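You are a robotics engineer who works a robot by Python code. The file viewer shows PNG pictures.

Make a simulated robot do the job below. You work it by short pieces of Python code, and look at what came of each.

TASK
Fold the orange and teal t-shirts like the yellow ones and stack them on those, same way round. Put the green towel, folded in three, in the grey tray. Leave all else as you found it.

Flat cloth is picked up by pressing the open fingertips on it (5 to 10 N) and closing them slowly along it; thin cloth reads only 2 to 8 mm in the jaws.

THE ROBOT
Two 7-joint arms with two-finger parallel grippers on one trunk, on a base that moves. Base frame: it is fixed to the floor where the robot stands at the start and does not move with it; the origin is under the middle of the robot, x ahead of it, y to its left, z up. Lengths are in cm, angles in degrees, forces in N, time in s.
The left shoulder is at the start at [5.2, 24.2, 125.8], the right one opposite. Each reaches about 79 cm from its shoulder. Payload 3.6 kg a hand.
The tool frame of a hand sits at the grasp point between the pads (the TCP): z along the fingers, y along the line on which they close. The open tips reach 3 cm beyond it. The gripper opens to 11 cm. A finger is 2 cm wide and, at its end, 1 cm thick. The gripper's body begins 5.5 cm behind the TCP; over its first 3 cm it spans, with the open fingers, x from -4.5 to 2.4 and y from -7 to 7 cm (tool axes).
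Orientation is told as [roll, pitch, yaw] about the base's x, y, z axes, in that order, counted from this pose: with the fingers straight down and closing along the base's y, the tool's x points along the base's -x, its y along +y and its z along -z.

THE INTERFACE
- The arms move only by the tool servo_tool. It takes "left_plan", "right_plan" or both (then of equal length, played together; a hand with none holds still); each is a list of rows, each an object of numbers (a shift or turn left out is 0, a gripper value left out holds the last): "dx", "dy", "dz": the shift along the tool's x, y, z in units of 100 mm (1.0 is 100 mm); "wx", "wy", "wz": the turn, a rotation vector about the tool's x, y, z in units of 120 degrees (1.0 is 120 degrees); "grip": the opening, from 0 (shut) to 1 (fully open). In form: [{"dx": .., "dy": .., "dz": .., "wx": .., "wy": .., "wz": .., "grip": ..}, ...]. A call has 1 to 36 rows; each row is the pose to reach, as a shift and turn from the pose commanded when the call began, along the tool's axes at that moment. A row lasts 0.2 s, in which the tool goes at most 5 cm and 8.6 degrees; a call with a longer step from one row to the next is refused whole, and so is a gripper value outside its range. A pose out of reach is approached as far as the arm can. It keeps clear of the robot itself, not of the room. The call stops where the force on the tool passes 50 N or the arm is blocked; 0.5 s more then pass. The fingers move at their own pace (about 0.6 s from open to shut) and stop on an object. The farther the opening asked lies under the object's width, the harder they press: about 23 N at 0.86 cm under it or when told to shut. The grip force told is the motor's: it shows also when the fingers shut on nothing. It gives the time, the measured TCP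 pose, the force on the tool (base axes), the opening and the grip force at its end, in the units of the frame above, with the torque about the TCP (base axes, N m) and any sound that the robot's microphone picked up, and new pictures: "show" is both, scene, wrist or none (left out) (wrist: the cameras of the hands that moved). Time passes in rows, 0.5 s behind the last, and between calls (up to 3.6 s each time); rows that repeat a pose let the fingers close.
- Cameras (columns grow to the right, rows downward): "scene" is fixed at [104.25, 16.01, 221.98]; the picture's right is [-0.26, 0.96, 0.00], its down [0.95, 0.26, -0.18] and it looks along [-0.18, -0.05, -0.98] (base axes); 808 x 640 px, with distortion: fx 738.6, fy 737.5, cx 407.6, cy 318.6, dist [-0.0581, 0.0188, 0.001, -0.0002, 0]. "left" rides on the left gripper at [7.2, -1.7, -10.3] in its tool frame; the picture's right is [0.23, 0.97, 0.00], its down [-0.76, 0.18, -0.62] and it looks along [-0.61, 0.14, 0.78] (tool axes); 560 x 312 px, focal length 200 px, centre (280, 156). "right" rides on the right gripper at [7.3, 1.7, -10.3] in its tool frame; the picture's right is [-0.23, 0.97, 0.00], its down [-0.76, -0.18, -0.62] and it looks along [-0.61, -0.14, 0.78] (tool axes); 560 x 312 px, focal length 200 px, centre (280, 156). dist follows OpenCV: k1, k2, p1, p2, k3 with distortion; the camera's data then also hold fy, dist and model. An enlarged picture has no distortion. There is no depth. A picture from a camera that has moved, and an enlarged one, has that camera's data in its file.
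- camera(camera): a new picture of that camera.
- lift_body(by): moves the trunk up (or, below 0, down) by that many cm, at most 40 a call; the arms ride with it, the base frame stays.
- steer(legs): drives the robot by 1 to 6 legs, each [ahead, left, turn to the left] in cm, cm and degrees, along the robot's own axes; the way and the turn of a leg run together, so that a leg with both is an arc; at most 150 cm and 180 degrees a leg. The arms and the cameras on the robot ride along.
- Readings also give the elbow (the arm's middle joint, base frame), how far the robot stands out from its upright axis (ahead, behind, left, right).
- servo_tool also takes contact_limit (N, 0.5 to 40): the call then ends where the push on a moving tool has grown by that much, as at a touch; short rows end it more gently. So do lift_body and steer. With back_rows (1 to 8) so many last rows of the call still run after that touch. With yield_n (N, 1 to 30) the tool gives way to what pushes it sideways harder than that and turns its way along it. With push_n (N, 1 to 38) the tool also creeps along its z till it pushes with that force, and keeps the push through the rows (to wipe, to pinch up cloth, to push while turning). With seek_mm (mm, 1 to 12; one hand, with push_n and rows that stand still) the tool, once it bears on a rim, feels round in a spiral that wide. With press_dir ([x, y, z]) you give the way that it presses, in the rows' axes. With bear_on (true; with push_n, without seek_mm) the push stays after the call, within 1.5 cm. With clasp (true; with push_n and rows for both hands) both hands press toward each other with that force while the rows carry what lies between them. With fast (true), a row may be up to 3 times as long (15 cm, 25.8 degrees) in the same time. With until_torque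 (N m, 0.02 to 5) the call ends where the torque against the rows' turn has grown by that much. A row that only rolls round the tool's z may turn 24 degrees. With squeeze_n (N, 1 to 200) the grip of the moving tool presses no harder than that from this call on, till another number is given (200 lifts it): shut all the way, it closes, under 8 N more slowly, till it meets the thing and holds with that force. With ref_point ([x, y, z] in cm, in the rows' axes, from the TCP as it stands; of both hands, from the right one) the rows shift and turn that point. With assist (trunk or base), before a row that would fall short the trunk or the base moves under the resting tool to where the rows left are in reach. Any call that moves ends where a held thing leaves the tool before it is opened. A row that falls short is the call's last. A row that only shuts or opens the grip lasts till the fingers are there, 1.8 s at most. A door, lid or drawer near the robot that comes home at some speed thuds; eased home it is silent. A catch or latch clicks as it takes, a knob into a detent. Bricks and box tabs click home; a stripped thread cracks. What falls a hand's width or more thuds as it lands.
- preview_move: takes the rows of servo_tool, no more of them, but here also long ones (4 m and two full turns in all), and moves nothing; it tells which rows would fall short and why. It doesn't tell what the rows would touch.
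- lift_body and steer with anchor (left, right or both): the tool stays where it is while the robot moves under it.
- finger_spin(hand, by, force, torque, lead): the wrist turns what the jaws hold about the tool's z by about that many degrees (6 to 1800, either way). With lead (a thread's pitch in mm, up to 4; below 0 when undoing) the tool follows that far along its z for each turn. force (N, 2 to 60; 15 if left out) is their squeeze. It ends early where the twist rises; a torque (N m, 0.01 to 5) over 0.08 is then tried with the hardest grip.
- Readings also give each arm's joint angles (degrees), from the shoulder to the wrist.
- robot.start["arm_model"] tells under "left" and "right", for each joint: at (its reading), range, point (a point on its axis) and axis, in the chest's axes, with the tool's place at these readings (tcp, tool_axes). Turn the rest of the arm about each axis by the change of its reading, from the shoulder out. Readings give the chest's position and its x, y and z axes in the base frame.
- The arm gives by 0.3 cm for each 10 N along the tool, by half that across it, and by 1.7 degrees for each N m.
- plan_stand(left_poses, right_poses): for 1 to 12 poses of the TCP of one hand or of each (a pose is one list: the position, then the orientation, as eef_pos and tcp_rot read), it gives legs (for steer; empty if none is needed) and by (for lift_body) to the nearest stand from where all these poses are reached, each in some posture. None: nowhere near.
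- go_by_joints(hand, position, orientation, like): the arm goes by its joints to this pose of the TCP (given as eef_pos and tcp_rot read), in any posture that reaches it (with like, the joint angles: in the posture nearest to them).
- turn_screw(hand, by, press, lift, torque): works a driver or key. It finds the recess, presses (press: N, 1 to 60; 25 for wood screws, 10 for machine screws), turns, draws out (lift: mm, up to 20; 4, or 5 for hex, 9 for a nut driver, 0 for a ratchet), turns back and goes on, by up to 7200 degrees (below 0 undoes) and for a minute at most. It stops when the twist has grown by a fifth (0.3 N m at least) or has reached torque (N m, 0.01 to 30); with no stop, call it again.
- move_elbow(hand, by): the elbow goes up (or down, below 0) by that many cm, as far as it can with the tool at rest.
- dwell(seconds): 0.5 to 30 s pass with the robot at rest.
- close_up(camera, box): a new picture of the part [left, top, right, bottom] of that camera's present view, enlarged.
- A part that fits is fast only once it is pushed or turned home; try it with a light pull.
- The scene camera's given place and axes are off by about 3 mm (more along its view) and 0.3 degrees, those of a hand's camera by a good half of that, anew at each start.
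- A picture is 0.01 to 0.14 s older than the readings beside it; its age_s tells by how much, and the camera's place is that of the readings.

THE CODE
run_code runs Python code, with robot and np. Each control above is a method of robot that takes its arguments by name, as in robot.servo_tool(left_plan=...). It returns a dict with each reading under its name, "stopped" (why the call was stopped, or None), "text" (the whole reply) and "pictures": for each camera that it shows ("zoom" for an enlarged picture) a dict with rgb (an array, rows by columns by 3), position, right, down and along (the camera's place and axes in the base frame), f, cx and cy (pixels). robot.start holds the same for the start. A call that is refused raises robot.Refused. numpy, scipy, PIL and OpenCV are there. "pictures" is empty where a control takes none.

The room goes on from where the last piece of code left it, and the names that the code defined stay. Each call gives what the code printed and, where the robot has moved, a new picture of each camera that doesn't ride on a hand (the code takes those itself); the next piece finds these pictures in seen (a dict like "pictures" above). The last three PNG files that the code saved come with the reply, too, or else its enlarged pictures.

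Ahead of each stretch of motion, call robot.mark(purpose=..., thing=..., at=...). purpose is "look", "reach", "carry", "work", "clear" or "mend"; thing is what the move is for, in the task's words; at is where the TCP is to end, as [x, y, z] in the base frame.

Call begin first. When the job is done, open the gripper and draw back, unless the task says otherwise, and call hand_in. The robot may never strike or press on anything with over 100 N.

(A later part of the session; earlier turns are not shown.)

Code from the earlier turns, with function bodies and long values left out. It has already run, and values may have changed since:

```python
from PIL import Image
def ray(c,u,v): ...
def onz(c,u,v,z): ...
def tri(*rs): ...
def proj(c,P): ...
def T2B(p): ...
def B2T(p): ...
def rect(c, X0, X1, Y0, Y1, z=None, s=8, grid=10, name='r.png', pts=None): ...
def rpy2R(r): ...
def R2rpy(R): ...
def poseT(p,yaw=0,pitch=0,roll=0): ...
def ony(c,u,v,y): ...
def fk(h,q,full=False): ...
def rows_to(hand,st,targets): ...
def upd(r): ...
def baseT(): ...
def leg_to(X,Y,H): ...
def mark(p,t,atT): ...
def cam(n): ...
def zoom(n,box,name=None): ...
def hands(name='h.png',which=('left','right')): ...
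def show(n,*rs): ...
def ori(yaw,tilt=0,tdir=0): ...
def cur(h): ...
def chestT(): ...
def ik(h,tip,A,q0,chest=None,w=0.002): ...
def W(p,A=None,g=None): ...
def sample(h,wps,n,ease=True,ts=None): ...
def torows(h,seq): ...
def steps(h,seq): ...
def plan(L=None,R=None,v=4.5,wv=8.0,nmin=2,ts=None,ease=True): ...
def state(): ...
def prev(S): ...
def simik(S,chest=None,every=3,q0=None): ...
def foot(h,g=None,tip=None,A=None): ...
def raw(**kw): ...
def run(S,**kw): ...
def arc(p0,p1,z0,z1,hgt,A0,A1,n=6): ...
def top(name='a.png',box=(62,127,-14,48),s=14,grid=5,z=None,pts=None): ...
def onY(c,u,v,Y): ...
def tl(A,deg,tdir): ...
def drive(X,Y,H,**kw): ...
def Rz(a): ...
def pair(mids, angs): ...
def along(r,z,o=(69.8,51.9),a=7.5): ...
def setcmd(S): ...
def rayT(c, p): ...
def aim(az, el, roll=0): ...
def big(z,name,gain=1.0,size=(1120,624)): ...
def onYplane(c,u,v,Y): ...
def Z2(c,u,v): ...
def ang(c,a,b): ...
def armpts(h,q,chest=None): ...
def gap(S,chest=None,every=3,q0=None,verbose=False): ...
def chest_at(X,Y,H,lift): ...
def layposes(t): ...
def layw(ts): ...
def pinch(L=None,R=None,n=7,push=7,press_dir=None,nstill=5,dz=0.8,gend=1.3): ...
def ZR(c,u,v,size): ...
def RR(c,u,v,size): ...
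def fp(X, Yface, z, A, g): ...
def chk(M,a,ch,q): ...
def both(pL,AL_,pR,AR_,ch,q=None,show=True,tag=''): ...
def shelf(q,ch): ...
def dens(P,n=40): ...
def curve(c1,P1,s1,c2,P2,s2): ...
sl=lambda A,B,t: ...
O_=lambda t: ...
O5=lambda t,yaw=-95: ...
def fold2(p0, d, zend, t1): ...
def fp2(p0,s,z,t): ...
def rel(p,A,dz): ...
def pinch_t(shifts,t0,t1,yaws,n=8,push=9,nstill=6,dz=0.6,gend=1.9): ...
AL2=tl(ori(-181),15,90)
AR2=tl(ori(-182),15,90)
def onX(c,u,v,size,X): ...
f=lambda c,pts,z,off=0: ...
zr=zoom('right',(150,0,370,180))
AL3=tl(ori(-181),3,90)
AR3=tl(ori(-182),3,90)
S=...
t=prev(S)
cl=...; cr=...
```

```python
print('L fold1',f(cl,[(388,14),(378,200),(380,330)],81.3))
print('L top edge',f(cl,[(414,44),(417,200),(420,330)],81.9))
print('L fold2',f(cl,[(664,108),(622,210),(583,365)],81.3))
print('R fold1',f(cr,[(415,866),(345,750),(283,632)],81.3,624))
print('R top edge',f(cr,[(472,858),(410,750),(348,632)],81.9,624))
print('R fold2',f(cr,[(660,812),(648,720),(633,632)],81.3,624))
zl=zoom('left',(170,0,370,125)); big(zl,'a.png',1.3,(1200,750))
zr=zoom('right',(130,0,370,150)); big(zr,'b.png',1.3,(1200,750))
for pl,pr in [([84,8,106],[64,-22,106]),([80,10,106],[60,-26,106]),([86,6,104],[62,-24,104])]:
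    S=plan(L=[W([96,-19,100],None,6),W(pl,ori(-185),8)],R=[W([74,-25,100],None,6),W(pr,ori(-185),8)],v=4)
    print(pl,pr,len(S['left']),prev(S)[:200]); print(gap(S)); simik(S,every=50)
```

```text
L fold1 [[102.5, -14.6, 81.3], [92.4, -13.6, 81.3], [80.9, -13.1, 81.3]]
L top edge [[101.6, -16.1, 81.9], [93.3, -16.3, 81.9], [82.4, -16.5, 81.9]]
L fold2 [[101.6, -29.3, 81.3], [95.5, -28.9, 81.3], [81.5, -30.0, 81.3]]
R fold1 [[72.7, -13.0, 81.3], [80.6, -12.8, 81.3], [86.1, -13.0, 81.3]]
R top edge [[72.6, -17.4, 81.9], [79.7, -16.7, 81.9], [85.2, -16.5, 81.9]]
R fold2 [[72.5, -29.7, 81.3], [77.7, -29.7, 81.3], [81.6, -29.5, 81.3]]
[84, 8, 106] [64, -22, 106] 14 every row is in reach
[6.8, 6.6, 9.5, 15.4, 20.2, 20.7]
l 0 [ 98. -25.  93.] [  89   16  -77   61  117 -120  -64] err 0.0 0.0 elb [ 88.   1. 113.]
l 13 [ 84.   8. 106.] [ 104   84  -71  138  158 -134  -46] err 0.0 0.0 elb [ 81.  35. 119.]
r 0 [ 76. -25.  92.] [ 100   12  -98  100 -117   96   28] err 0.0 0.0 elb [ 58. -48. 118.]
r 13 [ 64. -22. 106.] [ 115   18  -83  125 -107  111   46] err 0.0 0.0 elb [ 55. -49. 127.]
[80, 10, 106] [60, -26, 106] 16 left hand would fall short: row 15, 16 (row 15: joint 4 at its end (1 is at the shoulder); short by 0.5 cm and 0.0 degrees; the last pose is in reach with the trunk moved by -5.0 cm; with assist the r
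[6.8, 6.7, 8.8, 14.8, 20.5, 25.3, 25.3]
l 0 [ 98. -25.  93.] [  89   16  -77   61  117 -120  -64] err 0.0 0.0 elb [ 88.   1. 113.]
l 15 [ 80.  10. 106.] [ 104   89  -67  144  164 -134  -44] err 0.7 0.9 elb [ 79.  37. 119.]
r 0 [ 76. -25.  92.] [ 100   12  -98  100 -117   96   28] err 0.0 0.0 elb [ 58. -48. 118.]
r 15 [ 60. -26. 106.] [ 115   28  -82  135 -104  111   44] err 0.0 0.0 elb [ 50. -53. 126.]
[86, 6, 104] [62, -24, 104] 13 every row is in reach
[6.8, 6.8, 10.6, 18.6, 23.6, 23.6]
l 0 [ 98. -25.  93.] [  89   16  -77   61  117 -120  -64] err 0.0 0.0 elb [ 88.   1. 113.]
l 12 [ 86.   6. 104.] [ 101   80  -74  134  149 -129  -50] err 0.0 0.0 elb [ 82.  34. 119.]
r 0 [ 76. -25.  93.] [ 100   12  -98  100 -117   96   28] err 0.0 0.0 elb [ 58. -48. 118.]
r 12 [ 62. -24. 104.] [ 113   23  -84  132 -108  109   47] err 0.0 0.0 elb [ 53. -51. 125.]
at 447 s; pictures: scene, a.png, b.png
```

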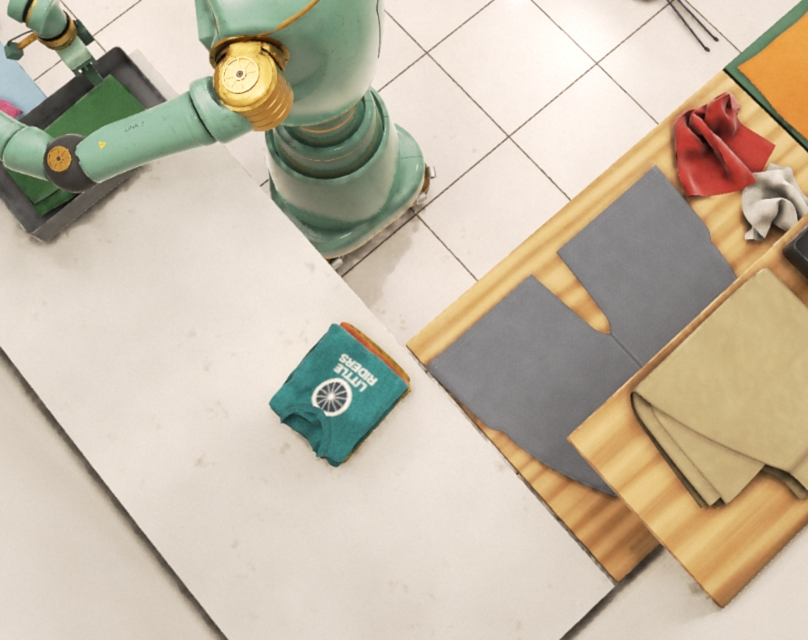

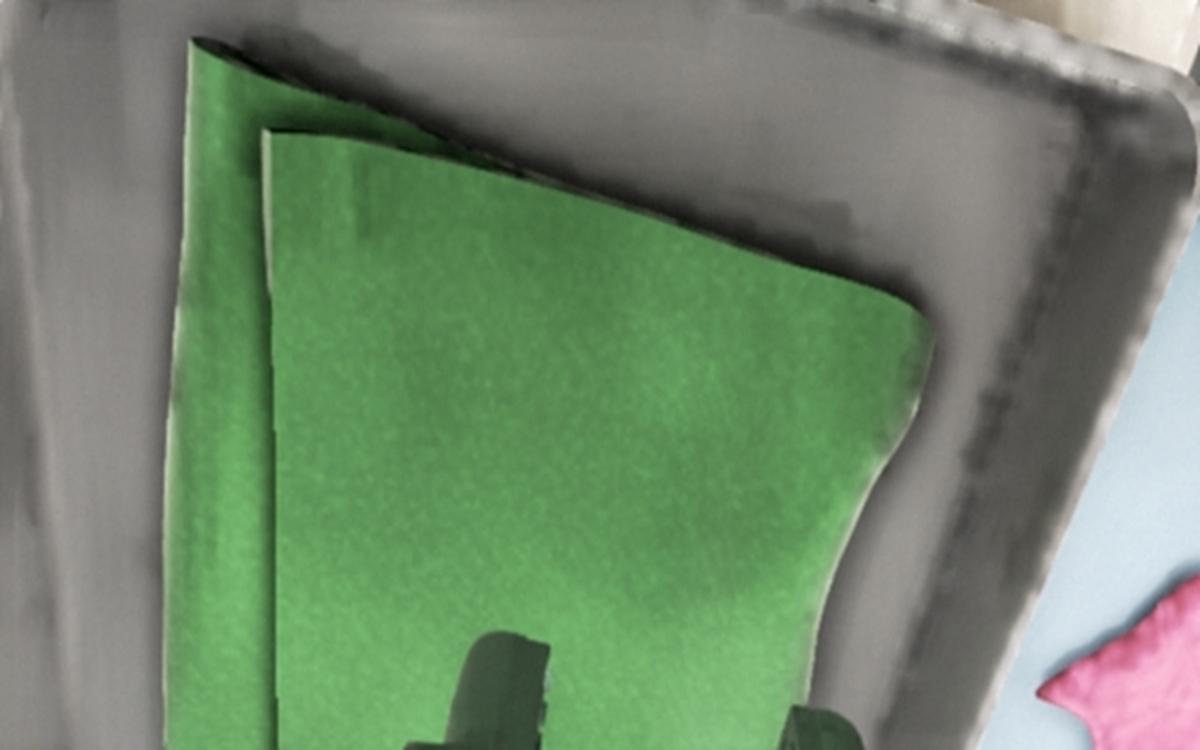

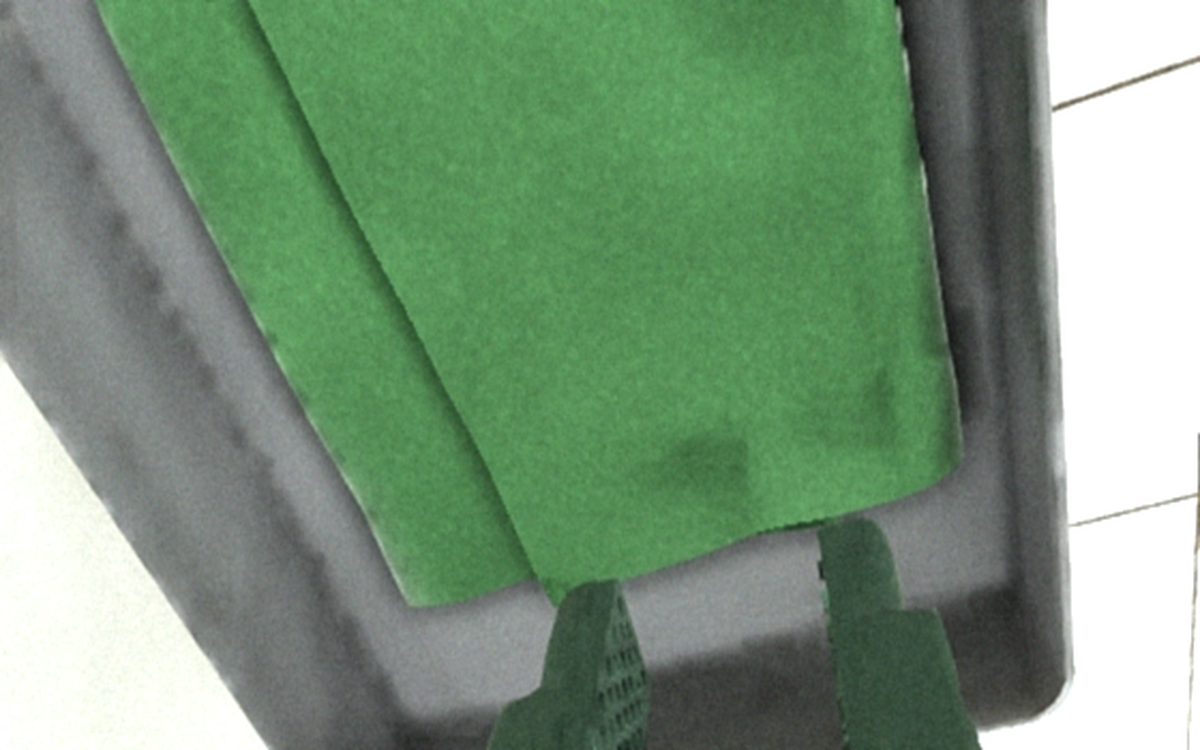

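```python
mark('clear','green towel',[86,6,107])
S=plan(L=[W([96,-19,100],None,6),W([86,6,104],ori(-185),8)],R=[W([74,-25,100],None,6),W([62,-24,104],ori(-185),8)],v=4)
r=run(S); state()
top('a.png', box=(62,110,-36,0), s=20, z=82)
top('b.png', box=(62,100,36,70), s=26, z=88)
cl,cr=hands('c.png')
```

```text
left tip [ 86.11   6.09 104.  ] yaw 175 z [-0.01 -0.   -1.  ] open 7.97 gf 0.1 F [-0.  -0.1 -0.2] q [ 103   80  -76  134  149 -128  -51] elb [ 82.  34. 119.]
right tip [ 61.96 -24.03 104.01] yaw 175 z [ 0.    0.01 -1.  ] open 8.02 gf 0.1 F [-0.6 -0.2  0.4] q [ 112   23  -84  132 -109  110   47] elb [ 53. -52. 125.]
base [ 39.7  -3.5 -32.5] chest [ 44.7  -6.5 118.2] t 449.5 stopped None
at 449 s; pictures: scene, a.png, b.png, c.png
```

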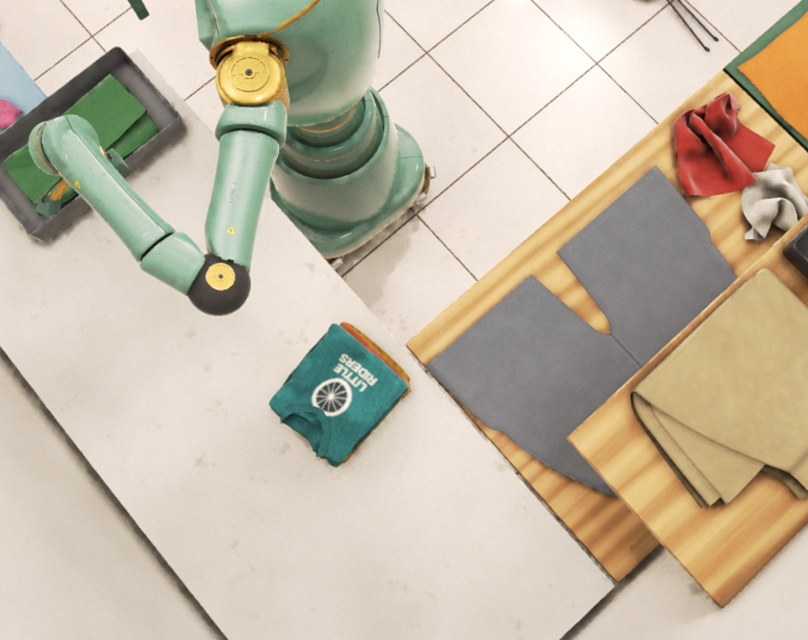

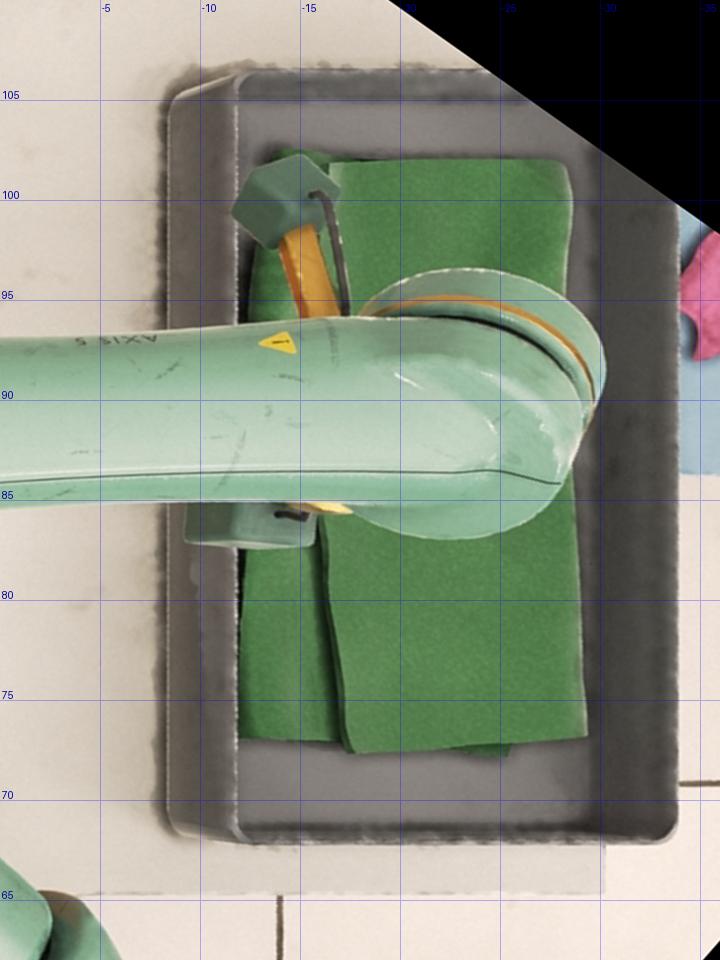

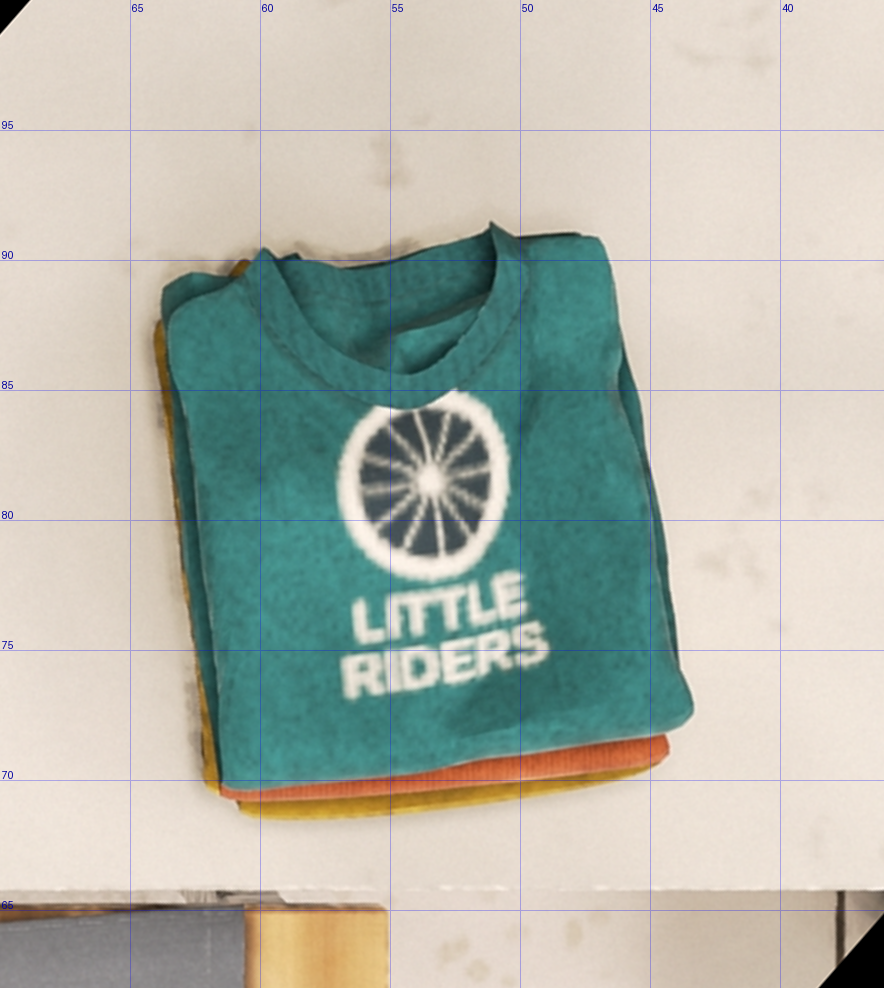

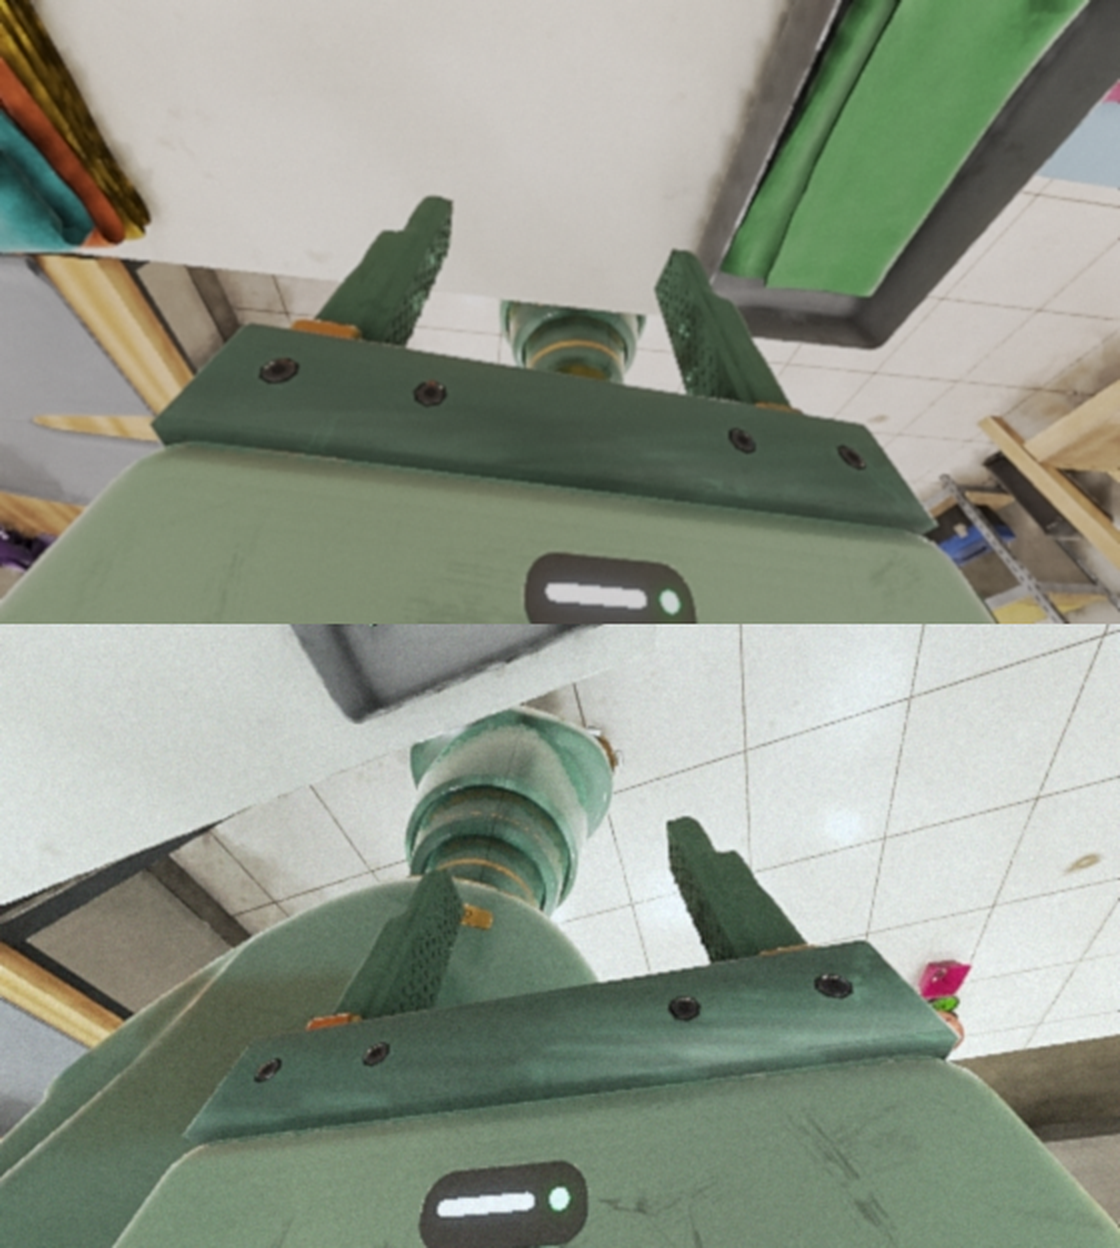

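```python
s0=robot.start['pictures']['scene']['rgb']; s1=cam('scene')['rgb']
Image.fromarray(np.hstack([s0,s1])).save('a.png')
d=np.abs(s0.astype(int)-s1.astype(int)).sum(2)
Image.fromarray(np.clip(d*2,0,255).astype('uint8')).save('b.png')
```

```text
at 449 s; pictures: a.png, b.png
```

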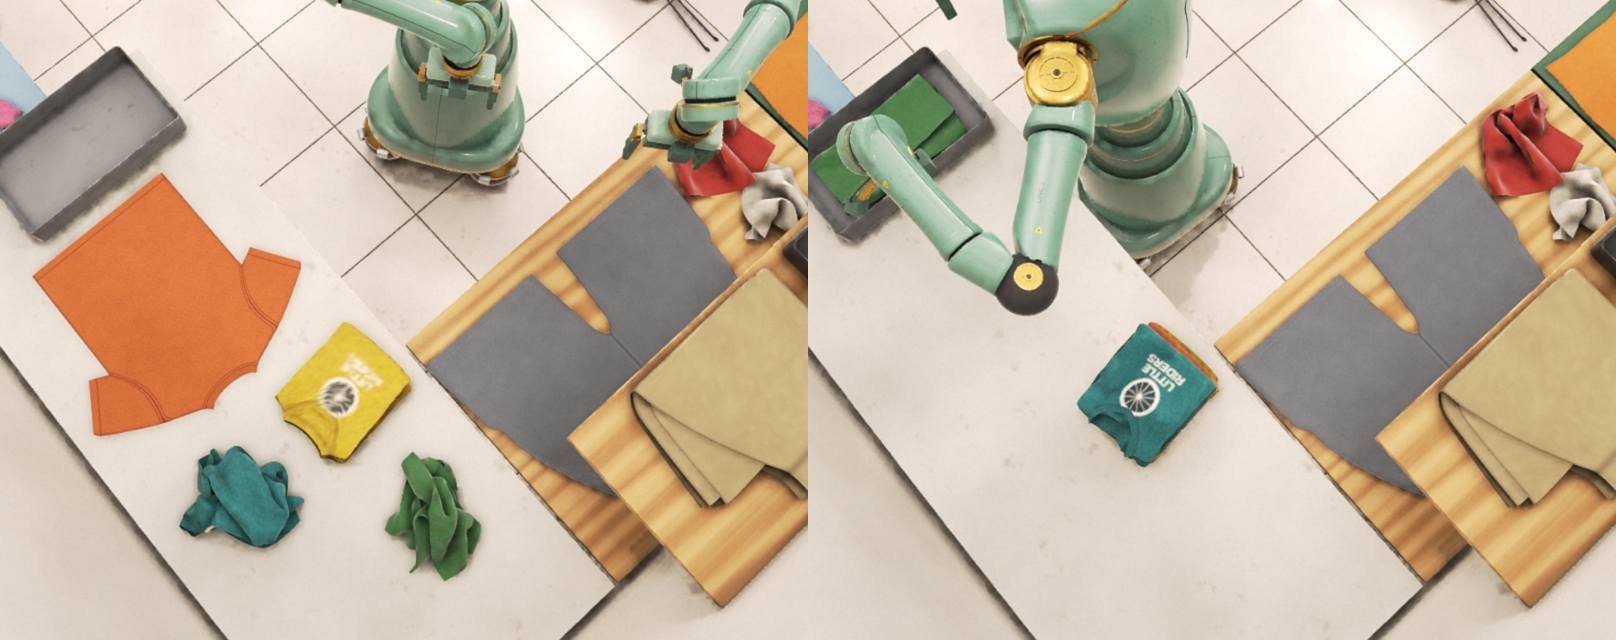

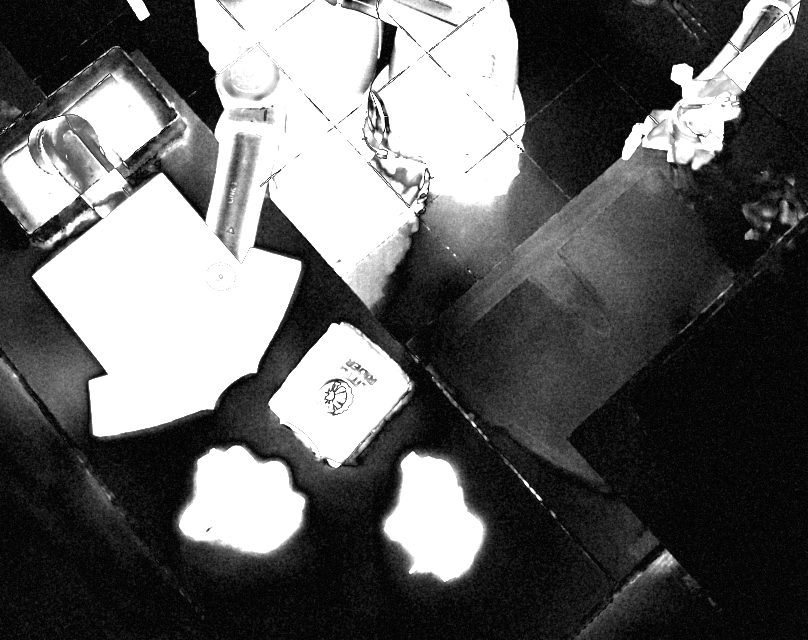

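Request:
hand_in()

```text
Handed in.
```

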